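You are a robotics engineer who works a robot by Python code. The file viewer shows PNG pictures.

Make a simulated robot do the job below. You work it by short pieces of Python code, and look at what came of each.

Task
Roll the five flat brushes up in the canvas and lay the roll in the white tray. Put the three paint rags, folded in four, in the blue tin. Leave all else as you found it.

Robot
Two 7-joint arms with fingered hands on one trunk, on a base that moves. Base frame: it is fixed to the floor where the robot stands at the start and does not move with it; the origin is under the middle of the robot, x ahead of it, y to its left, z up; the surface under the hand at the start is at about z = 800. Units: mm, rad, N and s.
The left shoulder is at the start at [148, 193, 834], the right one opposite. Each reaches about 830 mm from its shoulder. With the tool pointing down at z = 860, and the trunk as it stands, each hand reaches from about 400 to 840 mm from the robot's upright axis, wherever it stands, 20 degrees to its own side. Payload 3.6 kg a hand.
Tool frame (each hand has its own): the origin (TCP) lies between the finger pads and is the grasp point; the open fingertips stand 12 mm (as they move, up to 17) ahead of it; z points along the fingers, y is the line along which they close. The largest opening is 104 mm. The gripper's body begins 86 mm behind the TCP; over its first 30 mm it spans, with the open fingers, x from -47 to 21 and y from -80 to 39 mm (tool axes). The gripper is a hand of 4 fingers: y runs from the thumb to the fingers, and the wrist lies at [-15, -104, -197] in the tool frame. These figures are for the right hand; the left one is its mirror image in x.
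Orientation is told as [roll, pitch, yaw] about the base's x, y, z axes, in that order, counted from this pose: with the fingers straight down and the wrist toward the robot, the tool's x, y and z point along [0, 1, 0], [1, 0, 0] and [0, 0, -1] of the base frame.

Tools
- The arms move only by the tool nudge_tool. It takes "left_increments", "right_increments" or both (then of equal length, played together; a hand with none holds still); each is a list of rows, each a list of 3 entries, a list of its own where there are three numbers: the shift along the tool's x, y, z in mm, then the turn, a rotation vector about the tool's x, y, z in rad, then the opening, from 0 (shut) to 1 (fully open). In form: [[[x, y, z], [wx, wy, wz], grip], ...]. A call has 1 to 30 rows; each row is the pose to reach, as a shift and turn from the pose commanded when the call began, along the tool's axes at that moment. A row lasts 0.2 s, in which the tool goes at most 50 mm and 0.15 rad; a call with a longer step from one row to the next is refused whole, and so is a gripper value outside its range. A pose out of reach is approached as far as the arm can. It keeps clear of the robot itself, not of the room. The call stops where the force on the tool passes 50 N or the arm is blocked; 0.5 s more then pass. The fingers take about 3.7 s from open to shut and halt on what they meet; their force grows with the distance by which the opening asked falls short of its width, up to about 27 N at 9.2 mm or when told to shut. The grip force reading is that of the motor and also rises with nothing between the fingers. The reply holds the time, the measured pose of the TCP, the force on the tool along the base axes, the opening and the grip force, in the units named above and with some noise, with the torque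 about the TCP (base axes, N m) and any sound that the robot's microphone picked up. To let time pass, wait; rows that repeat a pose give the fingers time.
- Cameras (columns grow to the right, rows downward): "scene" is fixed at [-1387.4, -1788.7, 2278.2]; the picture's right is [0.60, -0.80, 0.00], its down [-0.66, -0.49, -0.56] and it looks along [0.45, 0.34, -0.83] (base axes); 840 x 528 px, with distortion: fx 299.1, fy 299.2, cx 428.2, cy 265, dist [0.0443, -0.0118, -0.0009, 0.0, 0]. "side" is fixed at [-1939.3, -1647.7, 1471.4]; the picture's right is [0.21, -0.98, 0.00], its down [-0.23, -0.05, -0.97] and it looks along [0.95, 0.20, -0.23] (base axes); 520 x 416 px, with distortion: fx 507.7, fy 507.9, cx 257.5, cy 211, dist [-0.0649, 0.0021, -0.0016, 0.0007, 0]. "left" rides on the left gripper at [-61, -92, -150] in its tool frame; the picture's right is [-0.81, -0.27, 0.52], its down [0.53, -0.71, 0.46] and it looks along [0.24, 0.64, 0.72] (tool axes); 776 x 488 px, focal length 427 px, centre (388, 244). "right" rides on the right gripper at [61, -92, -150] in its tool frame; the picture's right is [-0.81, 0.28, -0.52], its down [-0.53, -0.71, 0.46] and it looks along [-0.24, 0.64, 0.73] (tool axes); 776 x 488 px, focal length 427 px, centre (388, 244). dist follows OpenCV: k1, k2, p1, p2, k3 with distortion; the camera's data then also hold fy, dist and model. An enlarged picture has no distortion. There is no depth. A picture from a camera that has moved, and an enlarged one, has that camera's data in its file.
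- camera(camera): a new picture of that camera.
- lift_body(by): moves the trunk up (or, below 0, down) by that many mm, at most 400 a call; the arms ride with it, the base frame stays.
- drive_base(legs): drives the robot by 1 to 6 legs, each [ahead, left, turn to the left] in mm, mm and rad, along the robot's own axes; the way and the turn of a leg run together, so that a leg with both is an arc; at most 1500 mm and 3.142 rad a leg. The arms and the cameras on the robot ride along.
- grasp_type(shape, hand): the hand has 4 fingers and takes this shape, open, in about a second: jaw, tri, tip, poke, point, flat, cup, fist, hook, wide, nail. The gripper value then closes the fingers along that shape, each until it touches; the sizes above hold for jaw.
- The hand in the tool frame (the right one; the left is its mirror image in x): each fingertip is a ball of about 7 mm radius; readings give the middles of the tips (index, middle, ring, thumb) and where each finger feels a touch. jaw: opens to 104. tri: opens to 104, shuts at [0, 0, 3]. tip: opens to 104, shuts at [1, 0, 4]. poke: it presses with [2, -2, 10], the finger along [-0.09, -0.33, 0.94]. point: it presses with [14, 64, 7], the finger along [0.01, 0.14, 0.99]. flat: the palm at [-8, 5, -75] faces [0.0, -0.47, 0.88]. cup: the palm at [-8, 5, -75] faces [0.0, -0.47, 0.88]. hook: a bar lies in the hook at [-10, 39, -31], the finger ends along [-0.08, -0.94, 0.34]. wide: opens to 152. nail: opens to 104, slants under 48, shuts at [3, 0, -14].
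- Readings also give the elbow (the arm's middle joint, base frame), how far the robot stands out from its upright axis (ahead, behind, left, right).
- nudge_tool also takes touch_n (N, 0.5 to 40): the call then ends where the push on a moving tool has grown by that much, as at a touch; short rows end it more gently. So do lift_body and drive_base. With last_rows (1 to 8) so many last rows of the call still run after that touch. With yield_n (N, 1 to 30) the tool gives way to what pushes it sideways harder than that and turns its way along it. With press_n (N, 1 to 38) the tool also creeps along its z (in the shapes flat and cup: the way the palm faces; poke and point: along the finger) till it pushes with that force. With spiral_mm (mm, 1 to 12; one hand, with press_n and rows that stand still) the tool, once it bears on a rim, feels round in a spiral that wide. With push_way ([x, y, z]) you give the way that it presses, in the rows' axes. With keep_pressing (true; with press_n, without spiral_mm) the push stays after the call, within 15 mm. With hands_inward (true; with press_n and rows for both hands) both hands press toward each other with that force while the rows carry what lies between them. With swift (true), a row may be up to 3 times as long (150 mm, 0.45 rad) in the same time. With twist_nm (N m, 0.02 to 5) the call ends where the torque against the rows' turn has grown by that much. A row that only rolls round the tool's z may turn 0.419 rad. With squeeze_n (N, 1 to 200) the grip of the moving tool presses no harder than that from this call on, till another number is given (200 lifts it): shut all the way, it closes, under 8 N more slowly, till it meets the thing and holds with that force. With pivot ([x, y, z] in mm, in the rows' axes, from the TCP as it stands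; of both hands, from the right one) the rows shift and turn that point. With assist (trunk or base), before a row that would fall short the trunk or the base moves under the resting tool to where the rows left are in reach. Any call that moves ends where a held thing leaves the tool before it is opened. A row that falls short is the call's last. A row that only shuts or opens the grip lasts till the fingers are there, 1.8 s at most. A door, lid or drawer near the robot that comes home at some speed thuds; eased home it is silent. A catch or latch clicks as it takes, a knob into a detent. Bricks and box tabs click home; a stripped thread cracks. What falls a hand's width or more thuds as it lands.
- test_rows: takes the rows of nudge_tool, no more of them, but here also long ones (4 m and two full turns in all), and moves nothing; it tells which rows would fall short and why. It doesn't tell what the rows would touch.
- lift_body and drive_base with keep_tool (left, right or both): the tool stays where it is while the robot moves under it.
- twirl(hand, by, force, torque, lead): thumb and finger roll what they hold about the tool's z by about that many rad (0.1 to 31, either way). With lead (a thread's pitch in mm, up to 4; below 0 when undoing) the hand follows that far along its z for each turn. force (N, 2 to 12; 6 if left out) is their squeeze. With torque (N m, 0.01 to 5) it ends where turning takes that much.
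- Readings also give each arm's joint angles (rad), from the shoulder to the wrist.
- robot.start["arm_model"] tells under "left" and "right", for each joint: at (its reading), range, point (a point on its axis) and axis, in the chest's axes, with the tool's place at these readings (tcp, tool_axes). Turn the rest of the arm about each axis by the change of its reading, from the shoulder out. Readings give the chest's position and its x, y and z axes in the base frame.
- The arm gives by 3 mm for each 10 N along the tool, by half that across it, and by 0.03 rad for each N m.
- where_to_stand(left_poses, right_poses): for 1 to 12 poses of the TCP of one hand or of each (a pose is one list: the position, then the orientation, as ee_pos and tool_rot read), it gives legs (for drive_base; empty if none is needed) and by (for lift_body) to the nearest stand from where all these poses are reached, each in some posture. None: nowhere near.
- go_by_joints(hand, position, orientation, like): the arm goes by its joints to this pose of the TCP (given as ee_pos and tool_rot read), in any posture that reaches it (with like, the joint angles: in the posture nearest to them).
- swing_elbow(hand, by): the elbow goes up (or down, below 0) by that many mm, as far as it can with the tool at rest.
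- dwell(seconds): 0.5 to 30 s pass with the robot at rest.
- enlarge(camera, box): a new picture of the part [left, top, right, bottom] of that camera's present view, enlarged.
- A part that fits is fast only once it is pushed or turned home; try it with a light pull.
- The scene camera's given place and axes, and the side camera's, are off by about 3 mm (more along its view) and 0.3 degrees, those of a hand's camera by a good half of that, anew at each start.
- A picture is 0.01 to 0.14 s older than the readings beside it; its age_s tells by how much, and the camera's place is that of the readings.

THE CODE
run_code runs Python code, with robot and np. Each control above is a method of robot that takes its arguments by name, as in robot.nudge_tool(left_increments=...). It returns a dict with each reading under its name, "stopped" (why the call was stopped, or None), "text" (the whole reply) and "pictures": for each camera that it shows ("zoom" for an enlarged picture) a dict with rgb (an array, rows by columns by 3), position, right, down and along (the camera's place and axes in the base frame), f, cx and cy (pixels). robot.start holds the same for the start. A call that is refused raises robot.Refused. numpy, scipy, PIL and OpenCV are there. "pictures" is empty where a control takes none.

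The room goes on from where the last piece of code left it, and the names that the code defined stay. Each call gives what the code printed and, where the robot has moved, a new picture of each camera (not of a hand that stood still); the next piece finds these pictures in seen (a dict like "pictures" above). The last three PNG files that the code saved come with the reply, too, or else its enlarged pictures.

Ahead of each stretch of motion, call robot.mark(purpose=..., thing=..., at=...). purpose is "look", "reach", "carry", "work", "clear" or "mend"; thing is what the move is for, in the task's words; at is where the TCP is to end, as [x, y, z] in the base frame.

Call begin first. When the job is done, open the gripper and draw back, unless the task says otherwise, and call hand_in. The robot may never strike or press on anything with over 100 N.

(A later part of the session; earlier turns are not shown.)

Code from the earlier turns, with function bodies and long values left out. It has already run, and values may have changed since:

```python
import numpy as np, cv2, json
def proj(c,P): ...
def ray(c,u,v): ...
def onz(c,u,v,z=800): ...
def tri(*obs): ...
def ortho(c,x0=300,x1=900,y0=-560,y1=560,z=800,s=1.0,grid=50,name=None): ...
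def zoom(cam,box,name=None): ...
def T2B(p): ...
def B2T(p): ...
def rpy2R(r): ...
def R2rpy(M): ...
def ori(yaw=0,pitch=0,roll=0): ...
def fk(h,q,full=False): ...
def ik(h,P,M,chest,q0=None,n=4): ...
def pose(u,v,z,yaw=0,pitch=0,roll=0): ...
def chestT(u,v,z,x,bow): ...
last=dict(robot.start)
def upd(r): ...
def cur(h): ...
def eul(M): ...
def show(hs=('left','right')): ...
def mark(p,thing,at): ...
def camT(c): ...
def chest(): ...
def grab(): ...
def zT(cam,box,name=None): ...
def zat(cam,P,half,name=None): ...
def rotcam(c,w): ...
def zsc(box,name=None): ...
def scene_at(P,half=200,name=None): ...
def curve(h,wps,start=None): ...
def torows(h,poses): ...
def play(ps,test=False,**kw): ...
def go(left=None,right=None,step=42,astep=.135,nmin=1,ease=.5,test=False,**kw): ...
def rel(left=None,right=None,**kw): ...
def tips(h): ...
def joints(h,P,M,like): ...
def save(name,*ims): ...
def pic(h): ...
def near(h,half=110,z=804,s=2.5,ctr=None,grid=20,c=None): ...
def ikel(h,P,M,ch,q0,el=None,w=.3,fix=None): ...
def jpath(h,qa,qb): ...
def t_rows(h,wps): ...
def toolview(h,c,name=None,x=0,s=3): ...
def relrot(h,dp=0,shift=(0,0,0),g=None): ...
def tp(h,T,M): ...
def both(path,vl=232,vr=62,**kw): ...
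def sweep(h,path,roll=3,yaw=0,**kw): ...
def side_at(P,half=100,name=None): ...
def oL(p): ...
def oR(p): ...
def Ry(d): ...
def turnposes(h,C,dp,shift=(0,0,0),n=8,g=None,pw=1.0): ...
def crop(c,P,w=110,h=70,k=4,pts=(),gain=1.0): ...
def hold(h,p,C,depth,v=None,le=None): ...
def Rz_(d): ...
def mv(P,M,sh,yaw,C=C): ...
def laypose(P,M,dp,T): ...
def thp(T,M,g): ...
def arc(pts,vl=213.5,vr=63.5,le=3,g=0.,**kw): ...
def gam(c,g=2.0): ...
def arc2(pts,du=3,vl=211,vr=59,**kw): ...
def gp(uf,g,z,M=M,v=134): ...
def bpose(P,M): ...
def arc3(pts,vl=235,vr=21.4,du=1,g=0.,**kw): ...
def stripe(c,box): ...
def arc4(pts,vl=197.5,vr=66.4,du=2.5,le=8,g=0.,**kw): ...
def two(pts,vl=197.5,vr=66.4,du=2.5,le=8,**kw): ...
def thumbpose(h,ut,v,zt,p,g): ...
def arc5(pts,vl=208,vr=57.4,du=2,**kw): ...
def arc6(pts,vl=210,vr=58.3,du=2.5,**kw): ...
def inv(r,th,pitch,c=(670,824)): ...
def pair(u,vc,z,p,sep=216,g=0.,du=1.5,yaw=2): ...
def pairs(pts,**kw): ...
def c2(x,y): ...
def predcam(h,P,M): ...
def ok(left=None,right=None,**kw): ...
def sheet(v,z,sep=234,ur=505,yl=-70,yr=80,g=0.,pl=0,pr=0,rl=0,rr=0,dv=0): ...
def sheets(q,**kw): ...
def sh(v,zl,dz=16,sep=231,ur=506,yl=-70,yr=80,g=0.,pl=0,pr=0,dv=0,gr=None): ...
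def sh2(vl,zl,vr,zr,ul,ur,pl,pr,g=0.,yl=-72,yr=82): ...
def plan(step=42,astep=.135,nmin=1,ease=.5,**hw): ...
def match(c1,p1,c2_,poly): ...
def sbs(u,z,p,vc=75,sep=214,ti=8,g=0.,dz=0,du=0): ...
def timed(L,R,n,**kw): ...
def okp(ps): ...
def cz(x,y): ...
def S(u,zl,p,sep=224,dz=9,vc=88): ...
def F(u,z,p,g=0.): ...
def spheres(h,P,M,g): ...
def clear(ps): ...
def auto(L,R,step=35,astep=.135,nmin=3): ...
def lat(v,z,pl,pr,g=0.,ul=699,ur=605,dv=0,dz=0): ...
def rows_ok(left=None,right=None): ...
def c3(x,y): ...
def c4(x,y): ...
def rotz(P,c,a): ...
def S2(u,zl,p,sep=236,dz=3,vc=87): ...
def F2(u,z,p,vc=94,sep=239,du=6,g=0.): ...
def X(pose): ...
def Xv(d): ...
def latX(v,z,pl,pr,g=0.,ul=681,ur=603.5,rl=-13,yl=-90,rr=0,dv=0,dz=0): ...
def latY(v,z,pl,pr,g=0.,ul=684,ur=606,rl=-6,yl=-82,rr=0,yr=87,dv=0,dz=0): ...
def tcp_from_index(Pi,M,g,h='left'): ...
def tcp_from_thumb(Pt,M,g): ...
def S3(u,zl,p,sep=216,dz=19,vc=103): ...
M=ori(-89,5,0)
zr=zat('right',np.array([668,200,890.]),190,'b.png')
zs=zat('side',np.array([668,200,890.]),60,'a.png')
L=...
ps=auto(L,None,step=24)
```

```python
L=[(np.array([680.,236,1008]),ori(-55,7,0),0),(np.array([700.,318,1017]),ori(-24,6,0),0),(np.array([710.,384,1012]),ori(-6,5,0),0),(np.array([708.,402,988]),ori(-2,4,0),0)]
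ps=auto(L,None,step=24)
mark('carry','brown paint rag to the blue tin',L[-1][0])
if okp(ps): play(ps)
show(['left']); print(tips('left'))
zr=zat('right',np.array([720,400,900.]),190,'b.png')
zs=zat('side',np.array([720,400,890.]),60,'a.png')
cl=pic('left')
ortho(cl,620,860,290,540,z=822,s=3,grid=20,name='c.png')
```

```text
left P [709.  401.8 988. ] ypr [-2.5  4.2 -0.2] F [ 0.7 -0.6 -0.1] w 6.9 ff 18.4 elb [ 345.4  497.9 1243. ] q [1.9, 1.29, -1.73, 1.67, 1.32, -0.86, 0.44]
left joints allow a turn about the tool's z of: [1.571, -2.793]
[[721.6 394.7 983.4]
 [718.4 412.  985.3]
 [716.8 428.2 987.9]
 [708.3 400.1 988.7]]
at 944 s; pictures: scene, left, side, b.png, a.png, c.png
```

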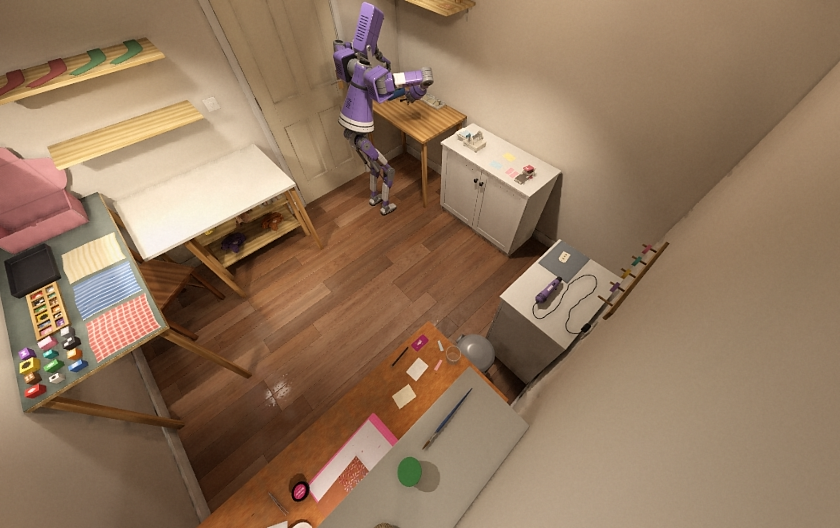

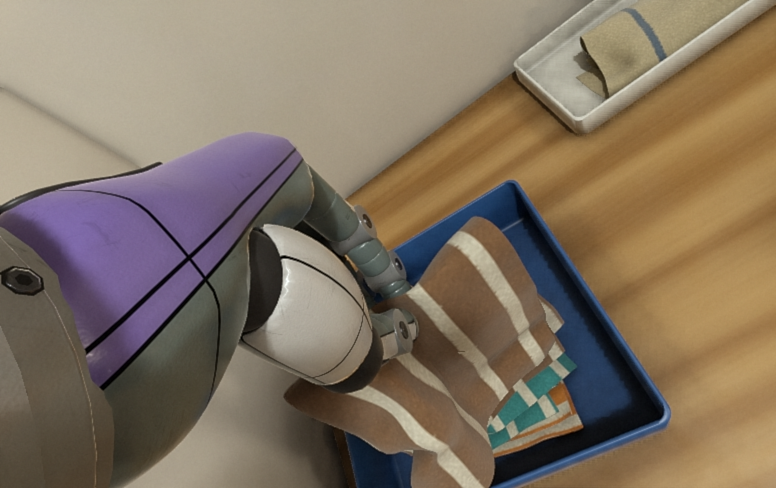

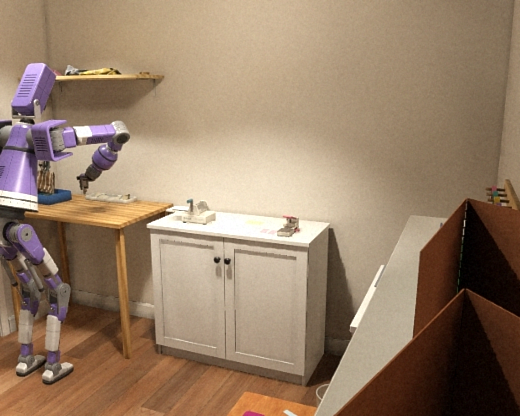

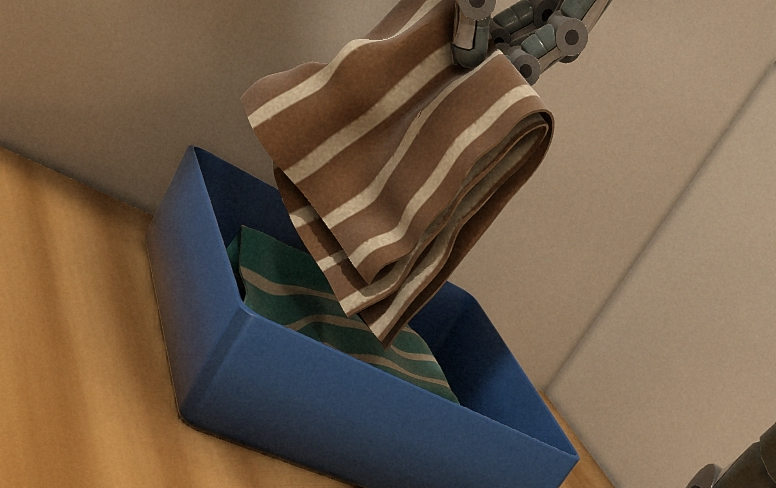

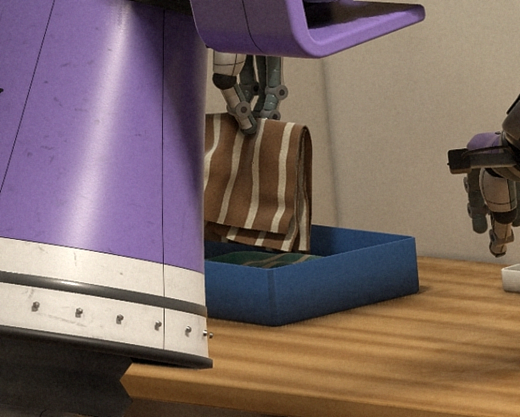

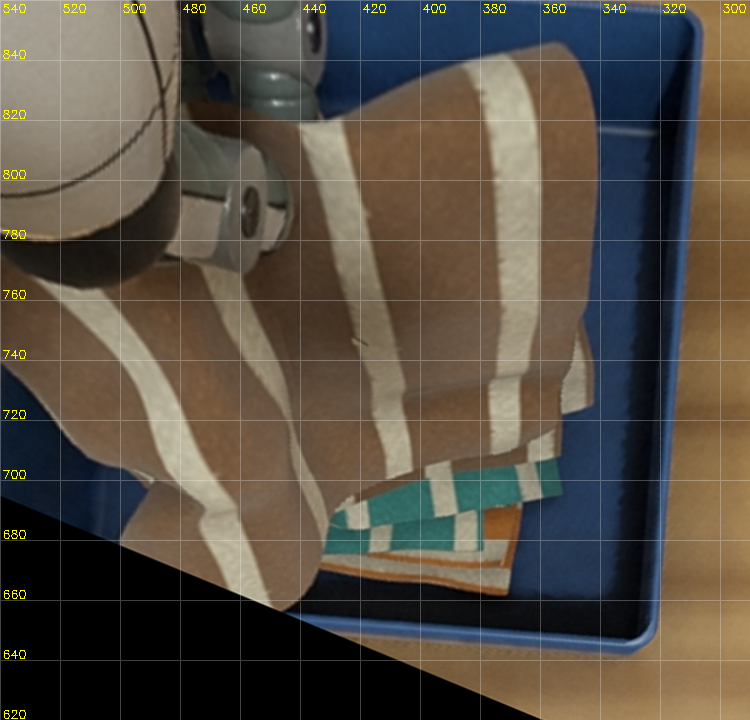

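```python
for n,a,b in [('s1',(540,364),(356,258)),('s2',(503,396),(330,220)),('s3',(490,440),(292,176)),('bottom corner',(564,324),(386,348)),('3rd corner',(563,352),(348,317))]:
    P,e=tri((cl,*a),(zr,*b)); print(n,P.round(1),np.round(e,1))
for p in [(253,122),(241,97),(275,165)]:
    print(p,[onz(zr,*p,z).round() for z in (860,870,880,890,900)])
    print('   ',[proj(cl,onz(zr,*p,z))[0].round() for z in (860,870,880,890,900)])
print(cl['position'],zr['position'])
zl=zT('left',[380,280,680,488],'a.png')
```

```text
s1 [693.1 366.2 889.3] [2.1 2.1]
s2 [686.8 393.2 892.5] [1.6 1.6]
s3 [669.1 409.8 898.6] [1.4 1.4]
bottom corner [714.2 342.1 863.8] [3.2 3.2]
3rd corner [697.8 352.9 866.6] [1.6 1.6]
(253, 122) [array([727., 648., 860.]), array([711., 602., 870.]), array([695., 556., 880.]), array([680., 510., 890.]), array([664., 464., 900.])]
    [array([219., 505.]), array([255., 503.]), array([297., 500.]), array([348., 496.]), array([411., 492.])]
(241, 97) [array([731., 699., 860.]), array([715., 650., 870.]), array([698., 600., 880.]), array([682., 551., 890.]), array([666., 502., 900.])]
    [array([175., 527.]), array([209., 525.]), array([249., 523.]), array([297., 520.]), array([356., 516.])]
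(275, 165) [array([723., 572., 860.]), array([708., 531., 870.]), array([692., 490., 880.]), array([676., 448., 890.]), array([661., 407., 900.])]
    [array([290., 468.]), array([329., 465.]), array([375., 461.]), array([432., 457.]), array([501., 451.])]
[ 625.8  345.  1144.1] [ 477.4  -74.9 1016.8]
at 944 s; pictures: a.png
```

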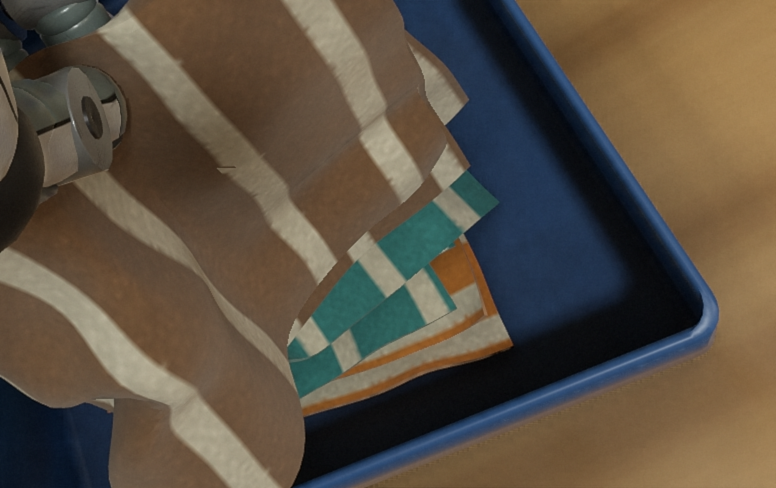

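```python
L=[(np.array([696.,407,968]),ori(-3,4,0),0),(np.array([695.,409,956]),ori(-4,4,0),0),(np.array([711.,410,943]),ori(-4,3,0),0),(np.array([733.,411,922]),ori(-4,2,0),0),(np.array([758.,411,890]),ori(-3,-1,0),0),(np.array([775.,411,863]),ori(-3,-4,0),0),(np.array([781.,411,851]),ori(-3,-6,0),0)]
ps=auto(L,None,step=14)
mark('carry','brown paint rag into the blue tin',L[-1][0])
if okp(ps): play(ps)
show(['left']); print(tips('left'))
zr=zat('right',np.array([740,400,860.]),150,'b.png')
zs=zat('side',np.array([720,400,860.]),60,'a.png')
cl=pic('left')
ortho(cl,620,860,290,540,z=830,s=3,grid=20,name='c.png')
```

```text
left P [781.1 411.4 850.9] ypr [-2.9 -5.9  0. ] F [ 0.4 -0.1 -0.2] w 6.9 ff 18.2 elb [ 411.   455.9 1186. ] q [1.62, 1.01, -1.85, 1.21, 1.23, -0.3, 0.48]
left joints allow a turn about the tool's z of: [0.0, 0.0]
[[794.2 404.1 848.6]
 [790.8 421.5 849.8]
 [788.9 437.7 852.1]
 [780.2 409.6 851.4]]
at 950 s; pictures: scene, left, side, b.png, a.png, c.png
```

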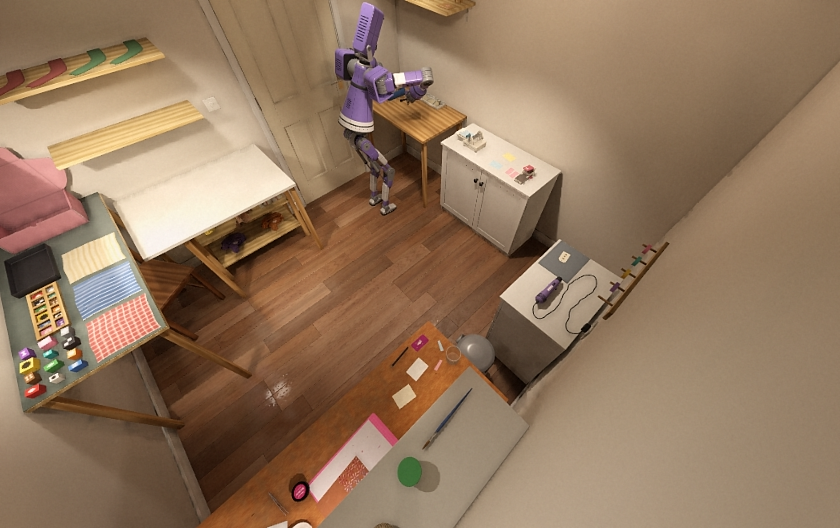

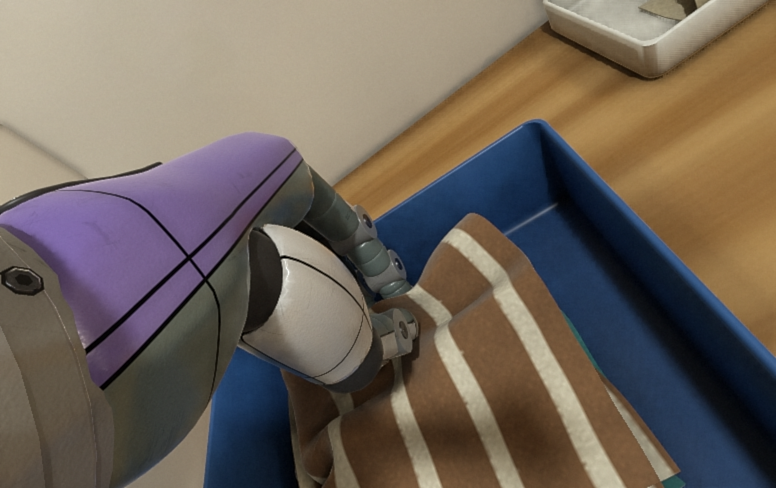

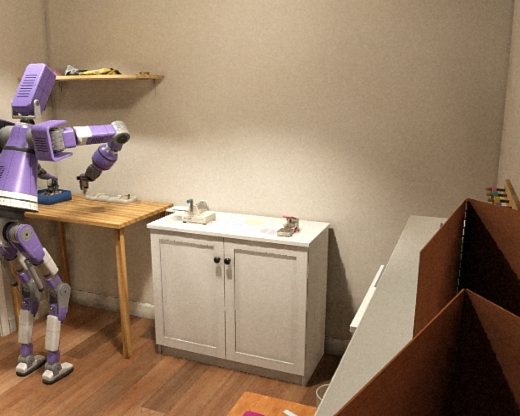

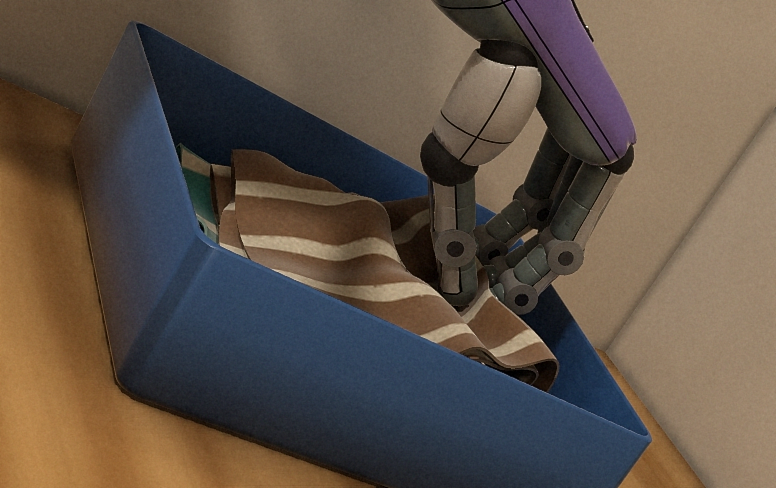

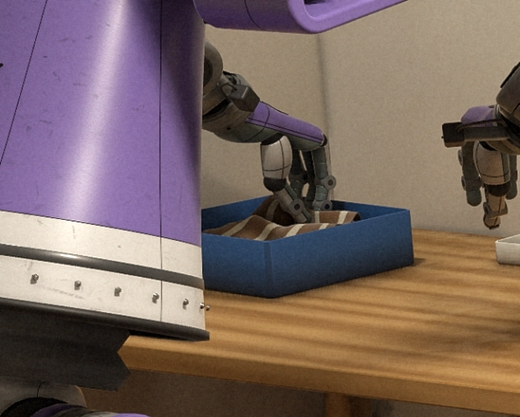

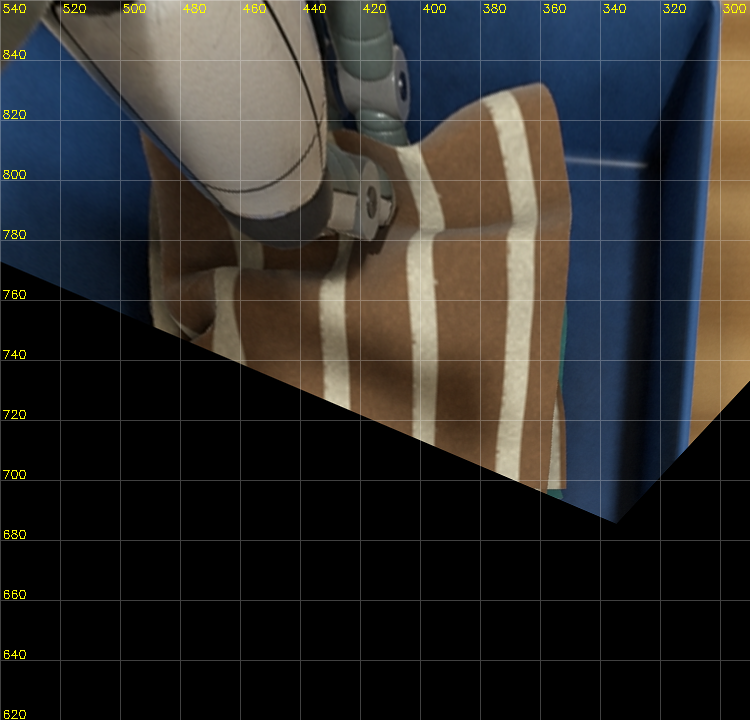

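```python
rows=[((3,0,-4),0),((4,0,-6),.1),((4,0,-6),.2),((4,0,-2),.24),((3,0,12),.24)]
mark('clear','brown paint rag in the blue tin',[715,400,960])
if rows_ok(rows):
    rel(left=rows)
    L=[(np.array([775.,409,895]),ori(-3,-3,0),.3),(np.array([715.,400,960]),ori(-3,2,0),.6)]
    ps=auto(L,None,step=28)
    if okp(ps): play(ps)
show(['left'])
zr=zat('right',np.array([740,400,850.]),150,'b.png')
zs=zat('side',np.array([720,400,860.]),60,'a.png')
cl=pic('left')
ortho(cl,620,860,290,540,z=830,s=3,grid=20,name='c.png')
```

```text
left P [713.9 399.7 959.3] ypr [-2.7  1.9 -0.1] F [0.7 0.  0. ] w 59.1 ff 0.0 elb [ 349.7  496.6 1239. ] q [1.9, 1.27, -1.83, 1.66, 1.25, -0.73, 0.5]
left joints allow a turn about the tool's z of: [1.571, -2.618]
at 954 s; pictures: scene, left, side, b.png, a.png, c.png
```

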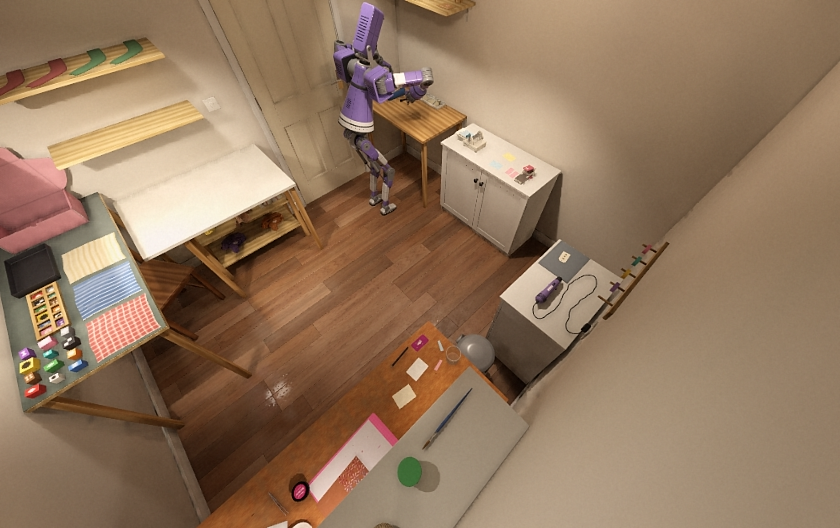

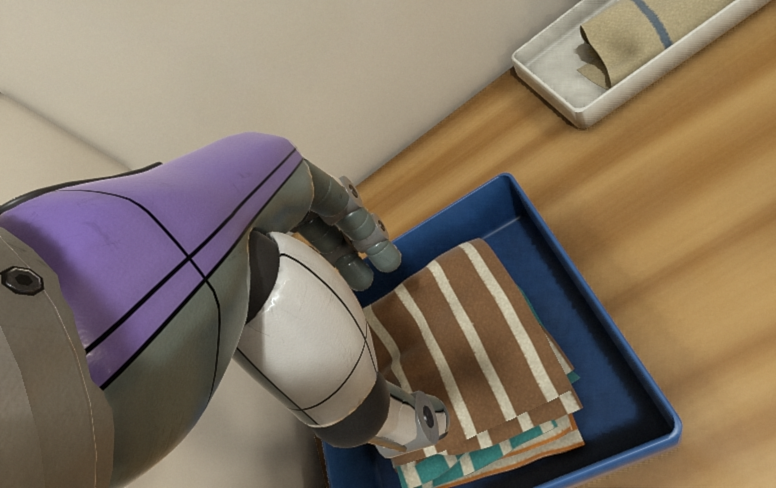

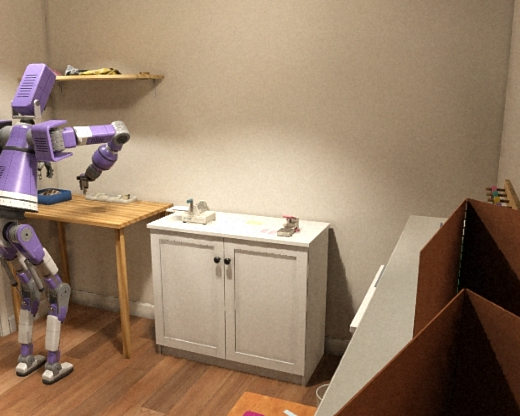

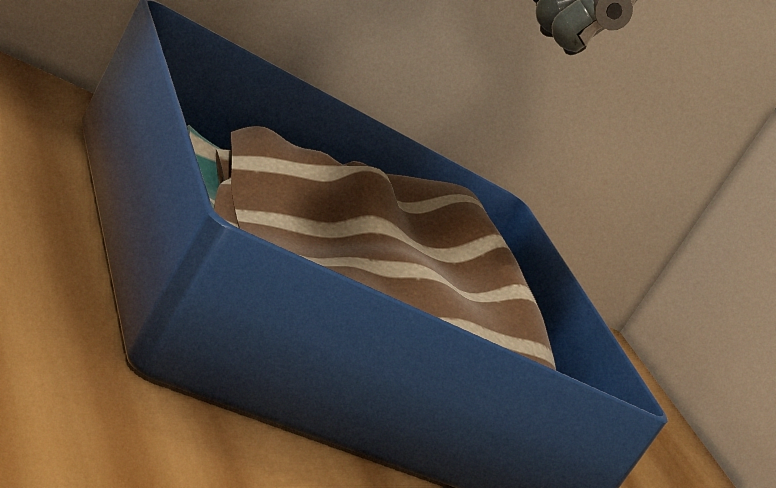

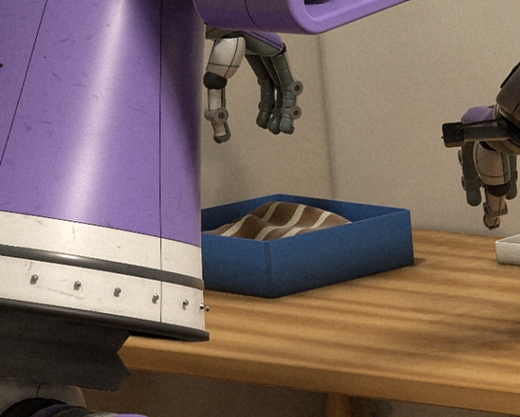

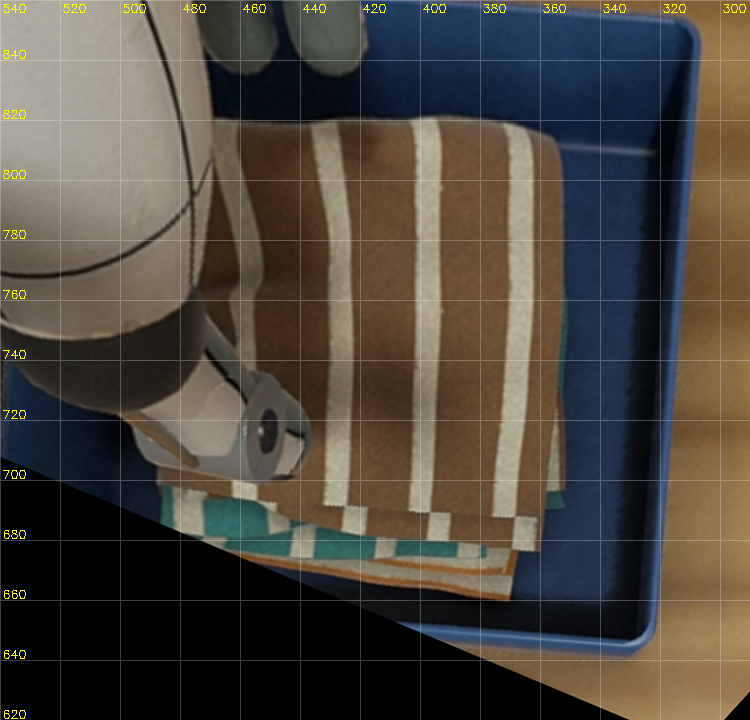

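```python
zl=zT('left',[340,215,620,488],'a.png')
save('b.png',zr['rgb'])
print(zl['rgb'].shape)
```

```text
(488, 776, 3)
at 954 s; pictures: a.png, b.png
```

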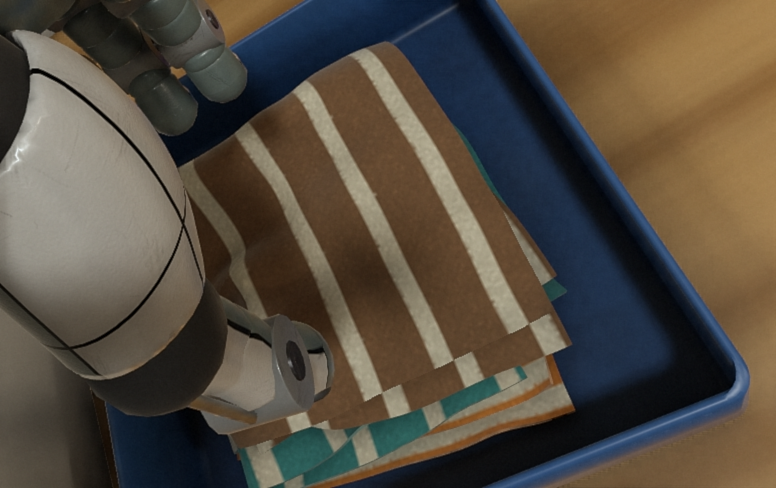

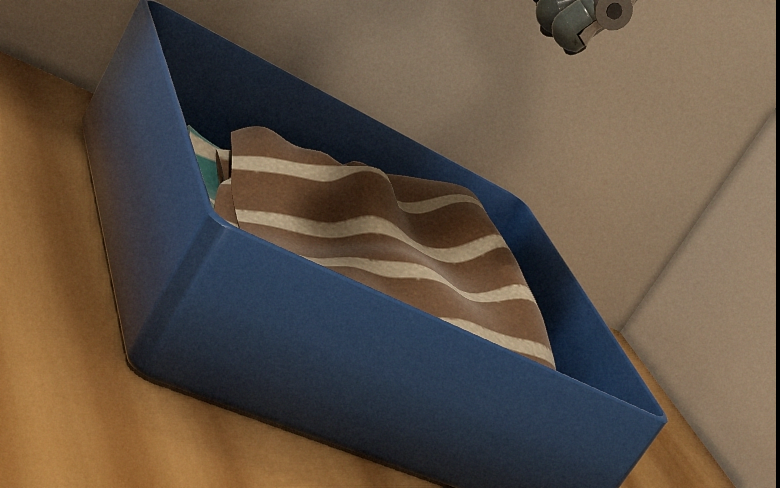

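```python
S={4:([(187,170),(205,200),(228,232),(240,255),(237,272),(250,295),(262,320),(300,420)],[(240,162),(300,168),(350,171),(378,170),(405,207),(440,203),(470,199)]),
3:([(243,128),(270,170),(297,215),(320,265),(345,325),(372,396)],[(245,217),(300,226),(360,224),(390,228),(430,255),(470,250),(498,240)]),
2:([(302,85),(330,135),(365,200),(400,275),(441,364)],[(330,263),(380,267),(430,277),(480,296),(525,291)]),
1:([(362,52),(395,100),(440,175),(480,260),(517,330)],[(460,324),(510,343),(548,355)])}
for k,(pl,pr) in S.items():
    print(k,[match(zr,p,zl,pl) for p in pr])
print('rim near-right',tri((zl,744,385),(zr,213,217)))
print('rim far-right',tri((cl,505,175),(zr,664,418)))
```

```text
4 [(array([697.3, 454.5, 837.6]), np.float64(0.2)), (array([717.5, 450.5, 846.9]), np.float64(0.3)), (array([734.2, 447.4, 855.5]), np.float64(0.1)), (array([743.9, 446.8, 861.1]), np.float64(0.1)), (array([763.2, 448. , 851.4]), np.float64(0.0)), (array([776.1, 448.6, 859.2]), np.float64(0.1)), (array([786.9, 448.2, 866.6]), np.float64(0.1))]
3 [(array([697.8, 429.1, 826.8]), np.float64(0.2)), (array([716.7, 425.5, 833.6]), np.float64(0.2)), (array([735.3, 420.9, 845.8]), np.float64(0.2)), (array([746.9, 419.7, 849.9]), np.float64(0.1)), (array([769.2, 421.9, 845.5]), np.float64(0.1)), (array([783.5, 421.3, 854.8]), np.float64(0.0)), (array([791.4, 420.1, 864.2]), np.float64(0.1))]
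2 [(array([721.4, 398.1, 834.7]), np.float64(0.2)), (array([738.2, 395.5, 842. ]), np.float64(0.1)), (array([758. , 393.9, 846.9]), np.float64(0.1)), (array([781.3, 393.6, 848. ]), np.float64(0.1)), (array([797.1, 392. , 858.3]), np.float64(0.1))]
1 [(array([762.2, 365.1, 844.7]), np.float64(0.1)), (array([785.6, 364.8, 845.3]), np.float64(0.2)), (array([804.5, 365.4, 846.5]), np.float64(0.1))]
rim near-right (array([644. , 327.1, 861.3]), [np.float64(0.79269428388469), np.float64(0.7926942838844038)])
rim far-right (array([827.1, 313.3, 860.3]), [np.float64(1.3708571762232864), np.float64(1.3708571762235315)])
at 954 s; pictures: none, as the robot has not moved
```

```python
M=ori(-3,0,0)
L=[(np.array([765.,418,905]),ori(-3,1,0),.25),(np.array([781.,425,880]),M,.14),(np.array([783.,425,862]),M,.14),(np.array([786.,425,846]),M,.14)]
ps=auto(L,None,step=18)
mark('work','pile of paint rags, pat it below the rim',L[-1][0])
if okp(ps):
    play(ps); show(['left'])
    zr=zat('right',np.array([740,400,850.]),150,'a.png')
    L=[(np.array([786.,425,880]),M,.14),(np.array([768.,415,912]),ori(-3,1,0),.4),(np.array([715.,400,960]),ori(-3,2,0),.8)]
    ps=auto(L,None,step=24)
    mark('clear','pile of paint rags',L[-1][0])
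    if okp(ps): play(ps)
show(['left'])
zr=zat('right',np.array([740,400,850.]),150,'b.png')
zl=zT('left',[340,215,620,488],'c.png')
```

```text
left P [786.4 424.6 846.1] ypr [-3.4  0.1  0.1] F [ 0.8 -0.6  0.5] w 13.2 ff 0.0 elb [ 425.9  441.4 1177. ] q [1.59, 0.94, -1.76, 1.04, 1.57, -0.44, 0.09]
left joints allow a turn about the tool's z of: [0.0, 0.0]
left P [715.1 400.5 960.6] ypr [-2.7  2.   0. ] F [ 0.4 -0.2 -0.3] w 78.5 ff 0.2 elb [ 349.7  496.6 1237. ] q [1.85, 1.27, -1.78, 1.65, 1.25, -0.74, 0.49]
left joints allow a turn about the tool's z of: [1.571, -2.618]
at 960 s; pictures: scene, left, side, a.png, b.png, c.png
```

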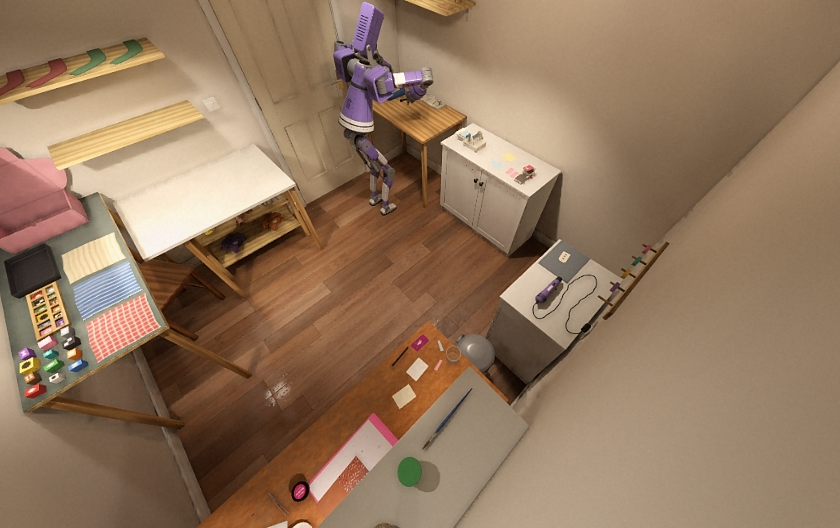

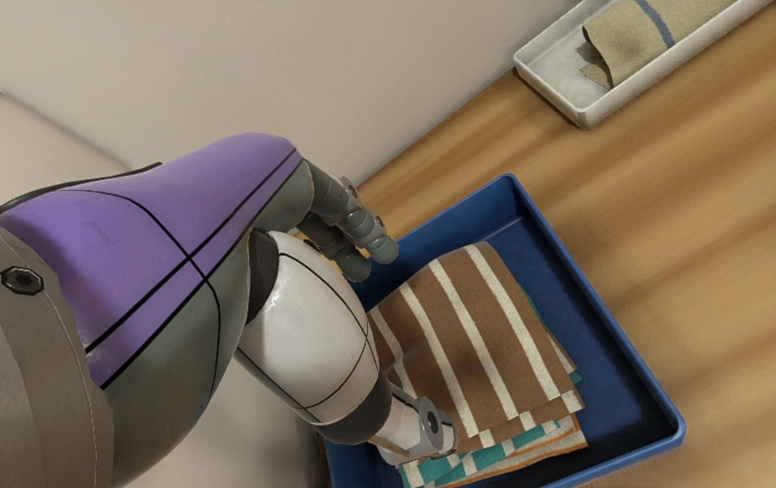

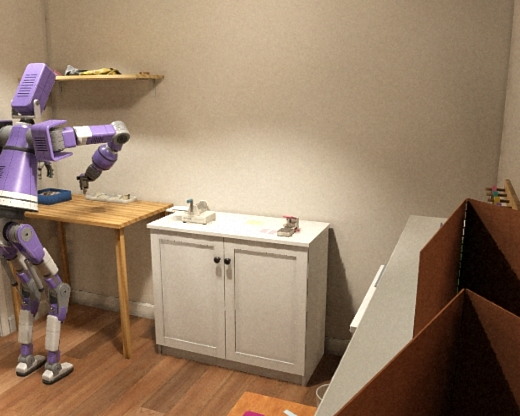

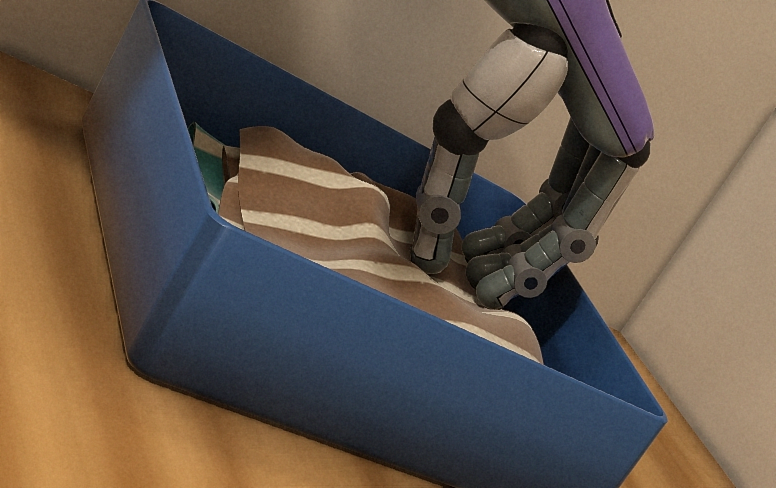

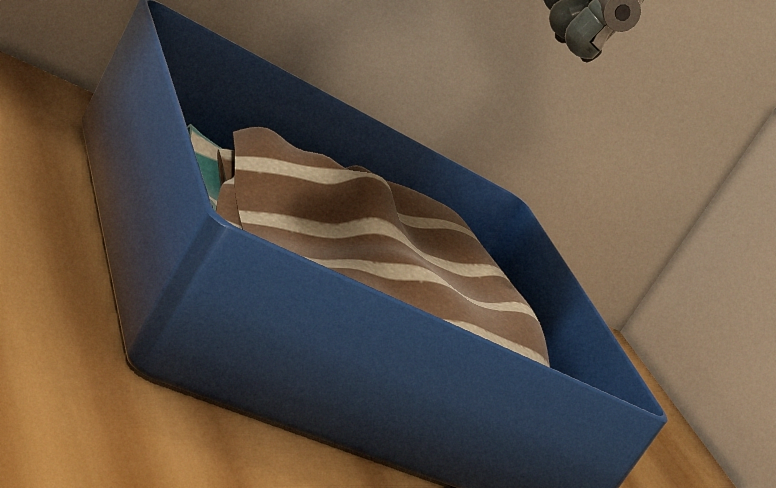

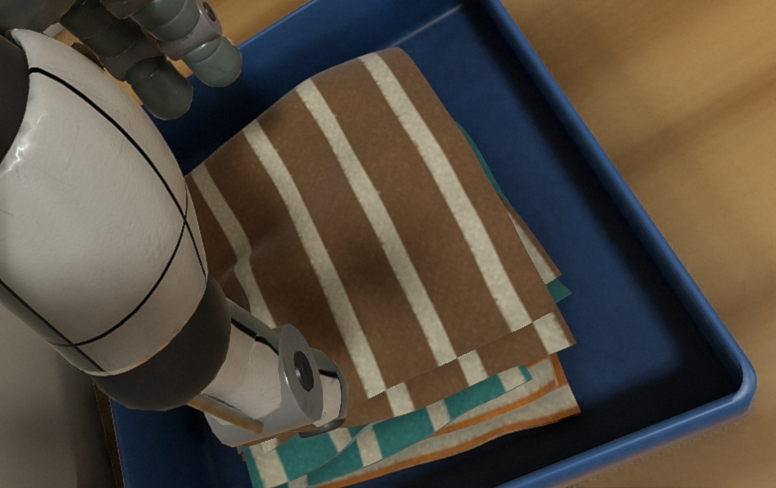

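```python
S={4:([(197,170),(215,200),(235,232),(245,255),(243,272),(253,295),(265,320),(303,420)],[(240,163),(300,170),(350,176),(378,177),(405,218),(440,224),(466,229)]),
3:([(251,125),(275,170),(300,215),(323,265),(348,325),(375,396)],[(245,218),(300,228),(360,227),(390,232),(430,262),(470,271),(498,272)]),
2:([(305,85),(335,135),(368,200),(405,275),(445,364)],[(330,264),(380,270),(430,281),(480,304),(528,310)]),
1:([(372,57),(400,100),(445,175),(485,260),(522,330)],[(465,326),(510,345),(543,362)])}
for k,(pl,pr) in S.items():
    print(k,[match(zr,p,zl,pl)[0].round().tolist() for p in pr])
show(['left','right'])
print(last.keys() if isinstance(last,dict) else None)
```

```text
4 [[697.0, 455.0, 837.0], [718.0, 451.0, 846.0], [736.0, 449.0, 853.0], [746.0, 447.0, 858.0], [766.0, 449.0, 847.0], [782.0, 450.0, 850.0], [795.0, 452.0, 853.0]]
3 [[699.0, 430.0, 826.0], [718.0, 426.0, 832.0], [737.0, 422.0, 844.0], [748.0, 421.0, 848.0], [772.0, 423.0, 842.0], [790.0, 423.0, 846.0], [801.0, 422.0, 851.0]]
2 [[721.0, 398.0, 834.0], [739.0, 396.0, 841.0], [759.0, 394.0, 845.0], [784.0, 394.0, 845.0], [805.0, 394.0, 851.0]]
1 [[764.0, 365.0, 845.0], [786.0, 364.0, 845.0], [804.0, 364.0, 843.0]]
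left P [715.1 400.5 960.6] ypr [-2.7  2.   0. ] F [ 0.4 -0.2 -0.3] w 78.5 ff 0.2 elb [ 349.7  496.6 1237. ] q [1.85, 1.27, -1.78, 1.65, 1.25, -0.74, 0.49]
right P [611.6  14.9 924.8] ypr [ 55.8 -27.    0.4] F [ 1.2 -1.3 -0.1] w 20.9 ff 0.1 elb [ 500.1 -341.  1265. ] q [2.06, 0.6, -2.51, 2.09, -0.78, -0.59, 2.33]
left joints allow a turn about the tool's z of: [1.571, -2.618]
dict_keys(['stopped', 'text', 'clock', 'left_ee_pos', 'left_tool_rot', 'left_force', 'left_torque', 'left_width', 'left_finger_force', 'left_shape', 'left_fingertips', 'left_joint angles', 'left_elbow', 'right_ee_pos', 'right_tool_rot', 'right_force', 'right_torque', 'right_width', 'right_finger_force', 'right_shape', 'right_fingertips', 'right_joint angles', 'right_elbow', 'trunk travel left (down, up)', 'robot x, y, heading', 'stands out', 'chest position', 'chest axes', 'pictures', 'arm_model', "left joints allow a turn about the tool's z of", "right joints allow a turn about the tool's z of", 'left_mean force', 'right_mean force', 'right_touch', 'left_touch', 'right hand out of reach, approached as far as the arm can', 'stopped in row 11 (right hand)', 'stopped in row 1 (left hand)', 'stopped in row 3 (left hand)', 'stopped in row 5 (left hand)', 'stopped in row 4 (right hand)', 'stopped in row 6 (right hand)', 'stopped in row 4 (left hand)', 'stopped in row 9 (left hand)'])
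at 960 s; pictures: none, as the robot has not moved
```

```python
L=[(np.array([670.,345,990]),ori(-6,0,0),.95),(np.array([620.,280,1005]),ori(-10,-4,0),1.)]
R=[(np.array([615.,-70,955]),ori(32,-22,0),.65),(np.array([610.,-150,985]),ori(12,-12,0),1.)]
ps=auto(L,R,step=25)
print(okp(ps),clear(ps))
mark('clear','finished work',L[-1][0])
if okp(ps) and clear(ps).min()>=13: play(ps)
show(['left','right'])
sc=zat('scene',np.array([760,150,820.]),450,'a.png')
zs=zat('side',np.array([760,150,820.]),450,'b.png')
```

```text
True [307. 312. 319. 326. 335. 336. 322. 311. 304.]
left P [ 619.1  280.5 1005. ] ypr [-10.1  -4.   -0.2] F [ 0.9 -0.3  0.3] w 103.5 ff 0.0 elb [ 299.   512.8 1245. ] q [1.95, 1.44, -1.82, 2.29, 0.88, -0.9, 0.92]
right P [ 609.7 -150.   985.1] ypr [ 11.9 -12.2   0. ] F [ 0.6  0.1 -0.2] w 93.2 ff 0.1 elb [ 391.6 -448.1 1268. ] q [2.15, 1.12, -2.25, 2.46, 0.32, -1.02, 1.61]
left joints allow a turn about the tool's z of: [3.665, -2.094] | right joints allow a turn about the tool's z of: [1.571, -0.698]
at 963 s; pictures: scene, right, left, side, a.png, b.png
```

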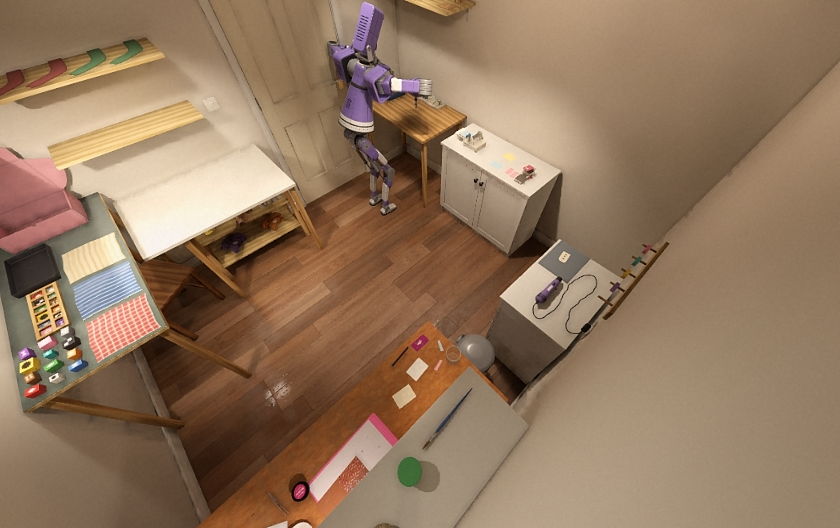

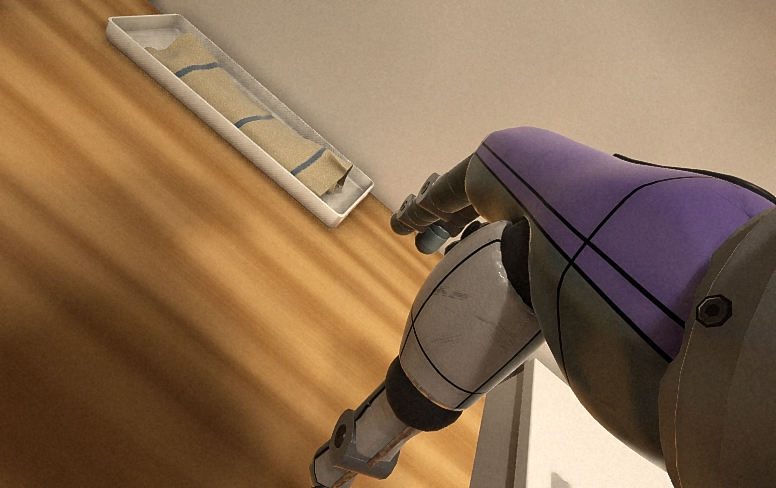

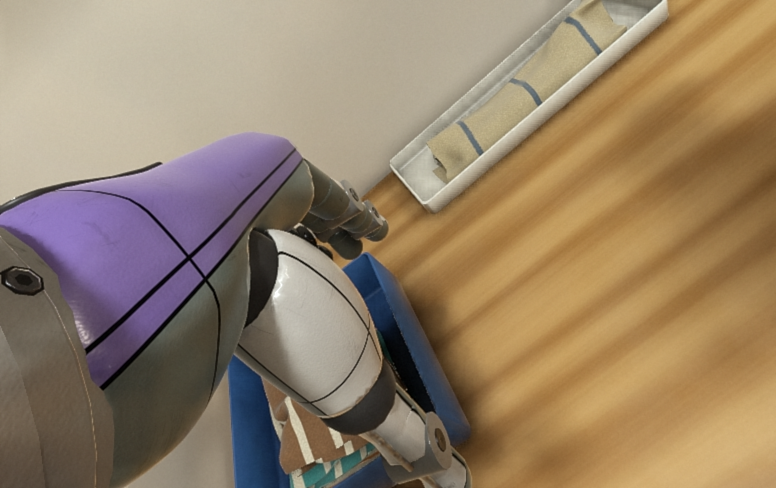

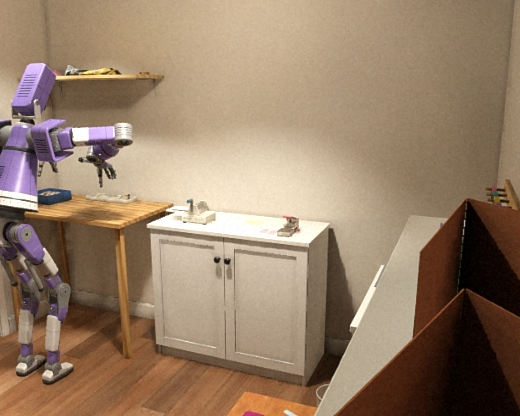

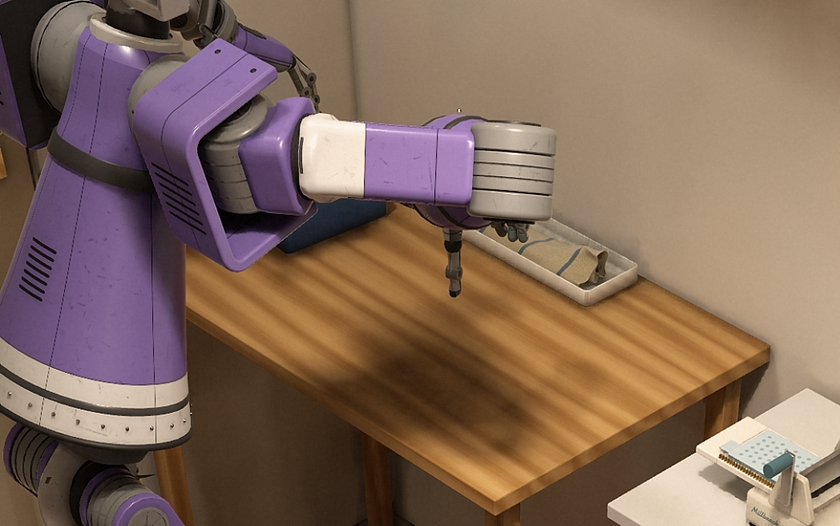

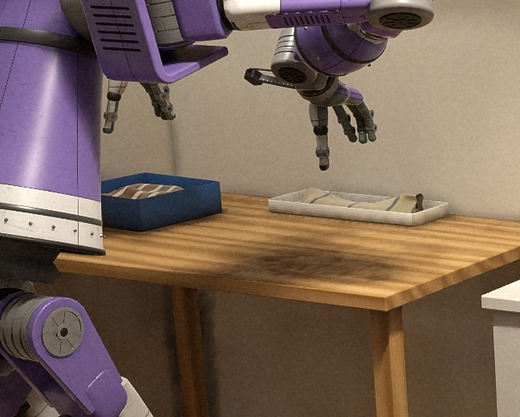

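```python
s0=robot.start['pictures']['scene']['rgb'].astype(float); s1=robot.camera(camera='scene')['pictures']['scene']['rgb'].astype(float)
s1n=s1*(s0.mean((0,1))/s1.mean((0,1)))
d=cv2.GaussianBlur(np.abs(s0-s1n).max(2),(0,0),1)
save('a.png',s0.astype(np.uint8),np.dstack([np.clip(d*4,0,255).astype(np.uint8)]*3))
zT('right',[90,0,400,240],'b.png')
zT('scene',[290,10,430,130],'c.png')
```

```text
at 963 s; pictures: a.png, b.png, c.png
```

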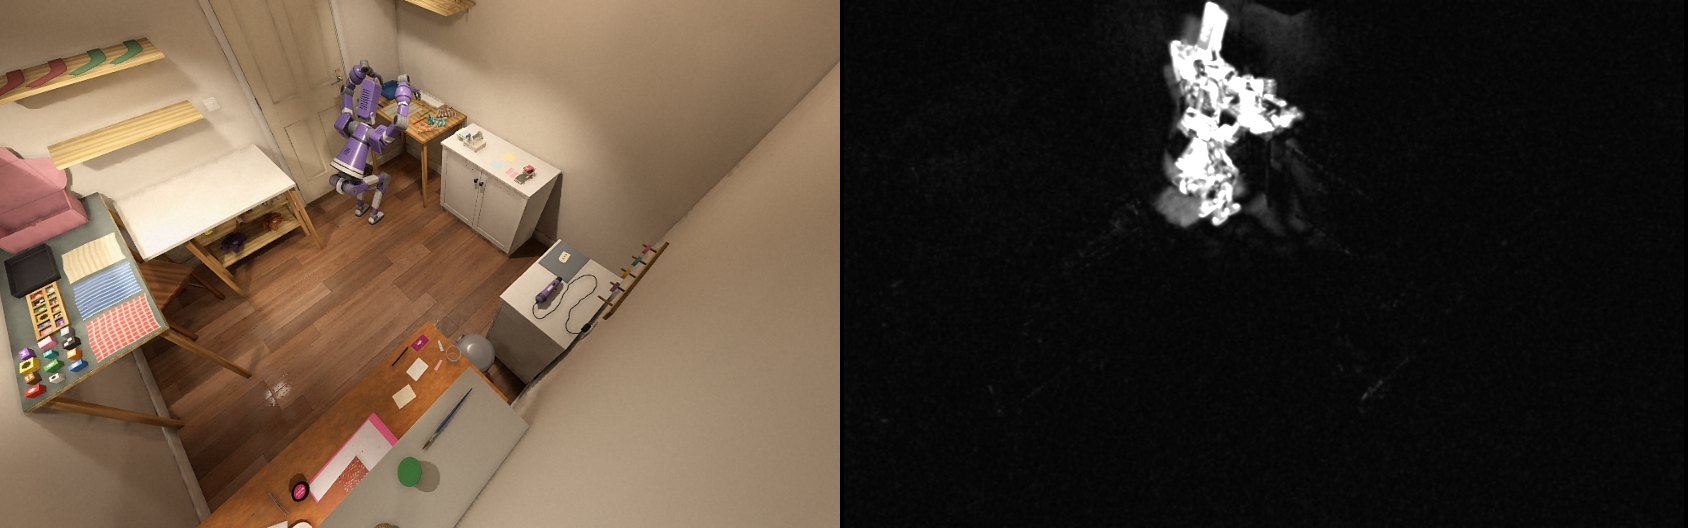

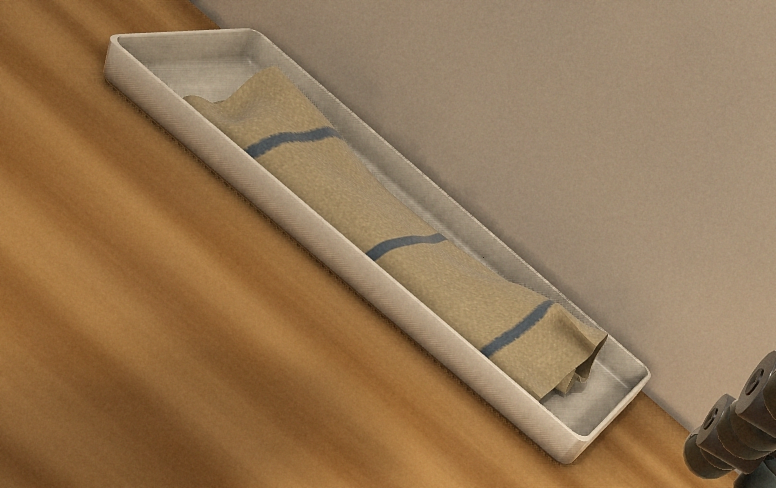

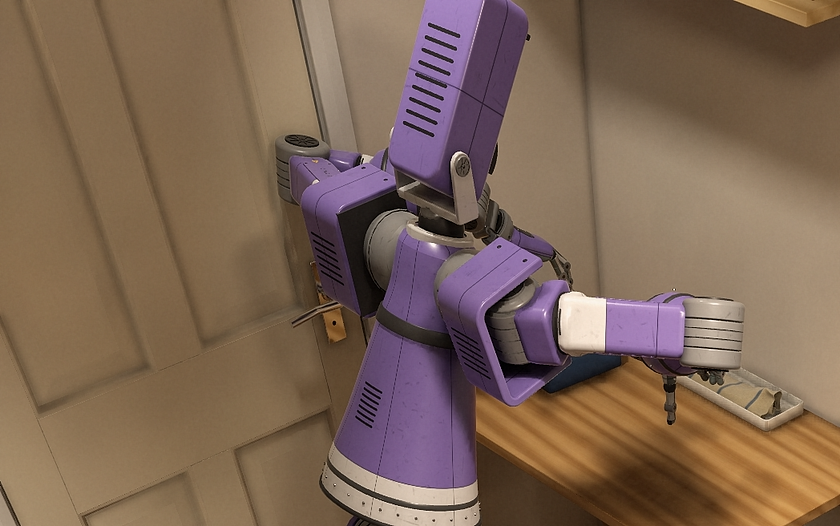

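```python
z=zT('scene',[280,130,420,230],'a.png')
ze=zT('scene',[315,30,385,74],'b.png')
e=np.array([299,512.8,1245.]); print(proj(ze,e), ze['f'])
```

```text
(array([228. , 235.6]), np.float64(2409.7133071663493)) 3658.5
at 963 s; pictures: a.png, b.png
```

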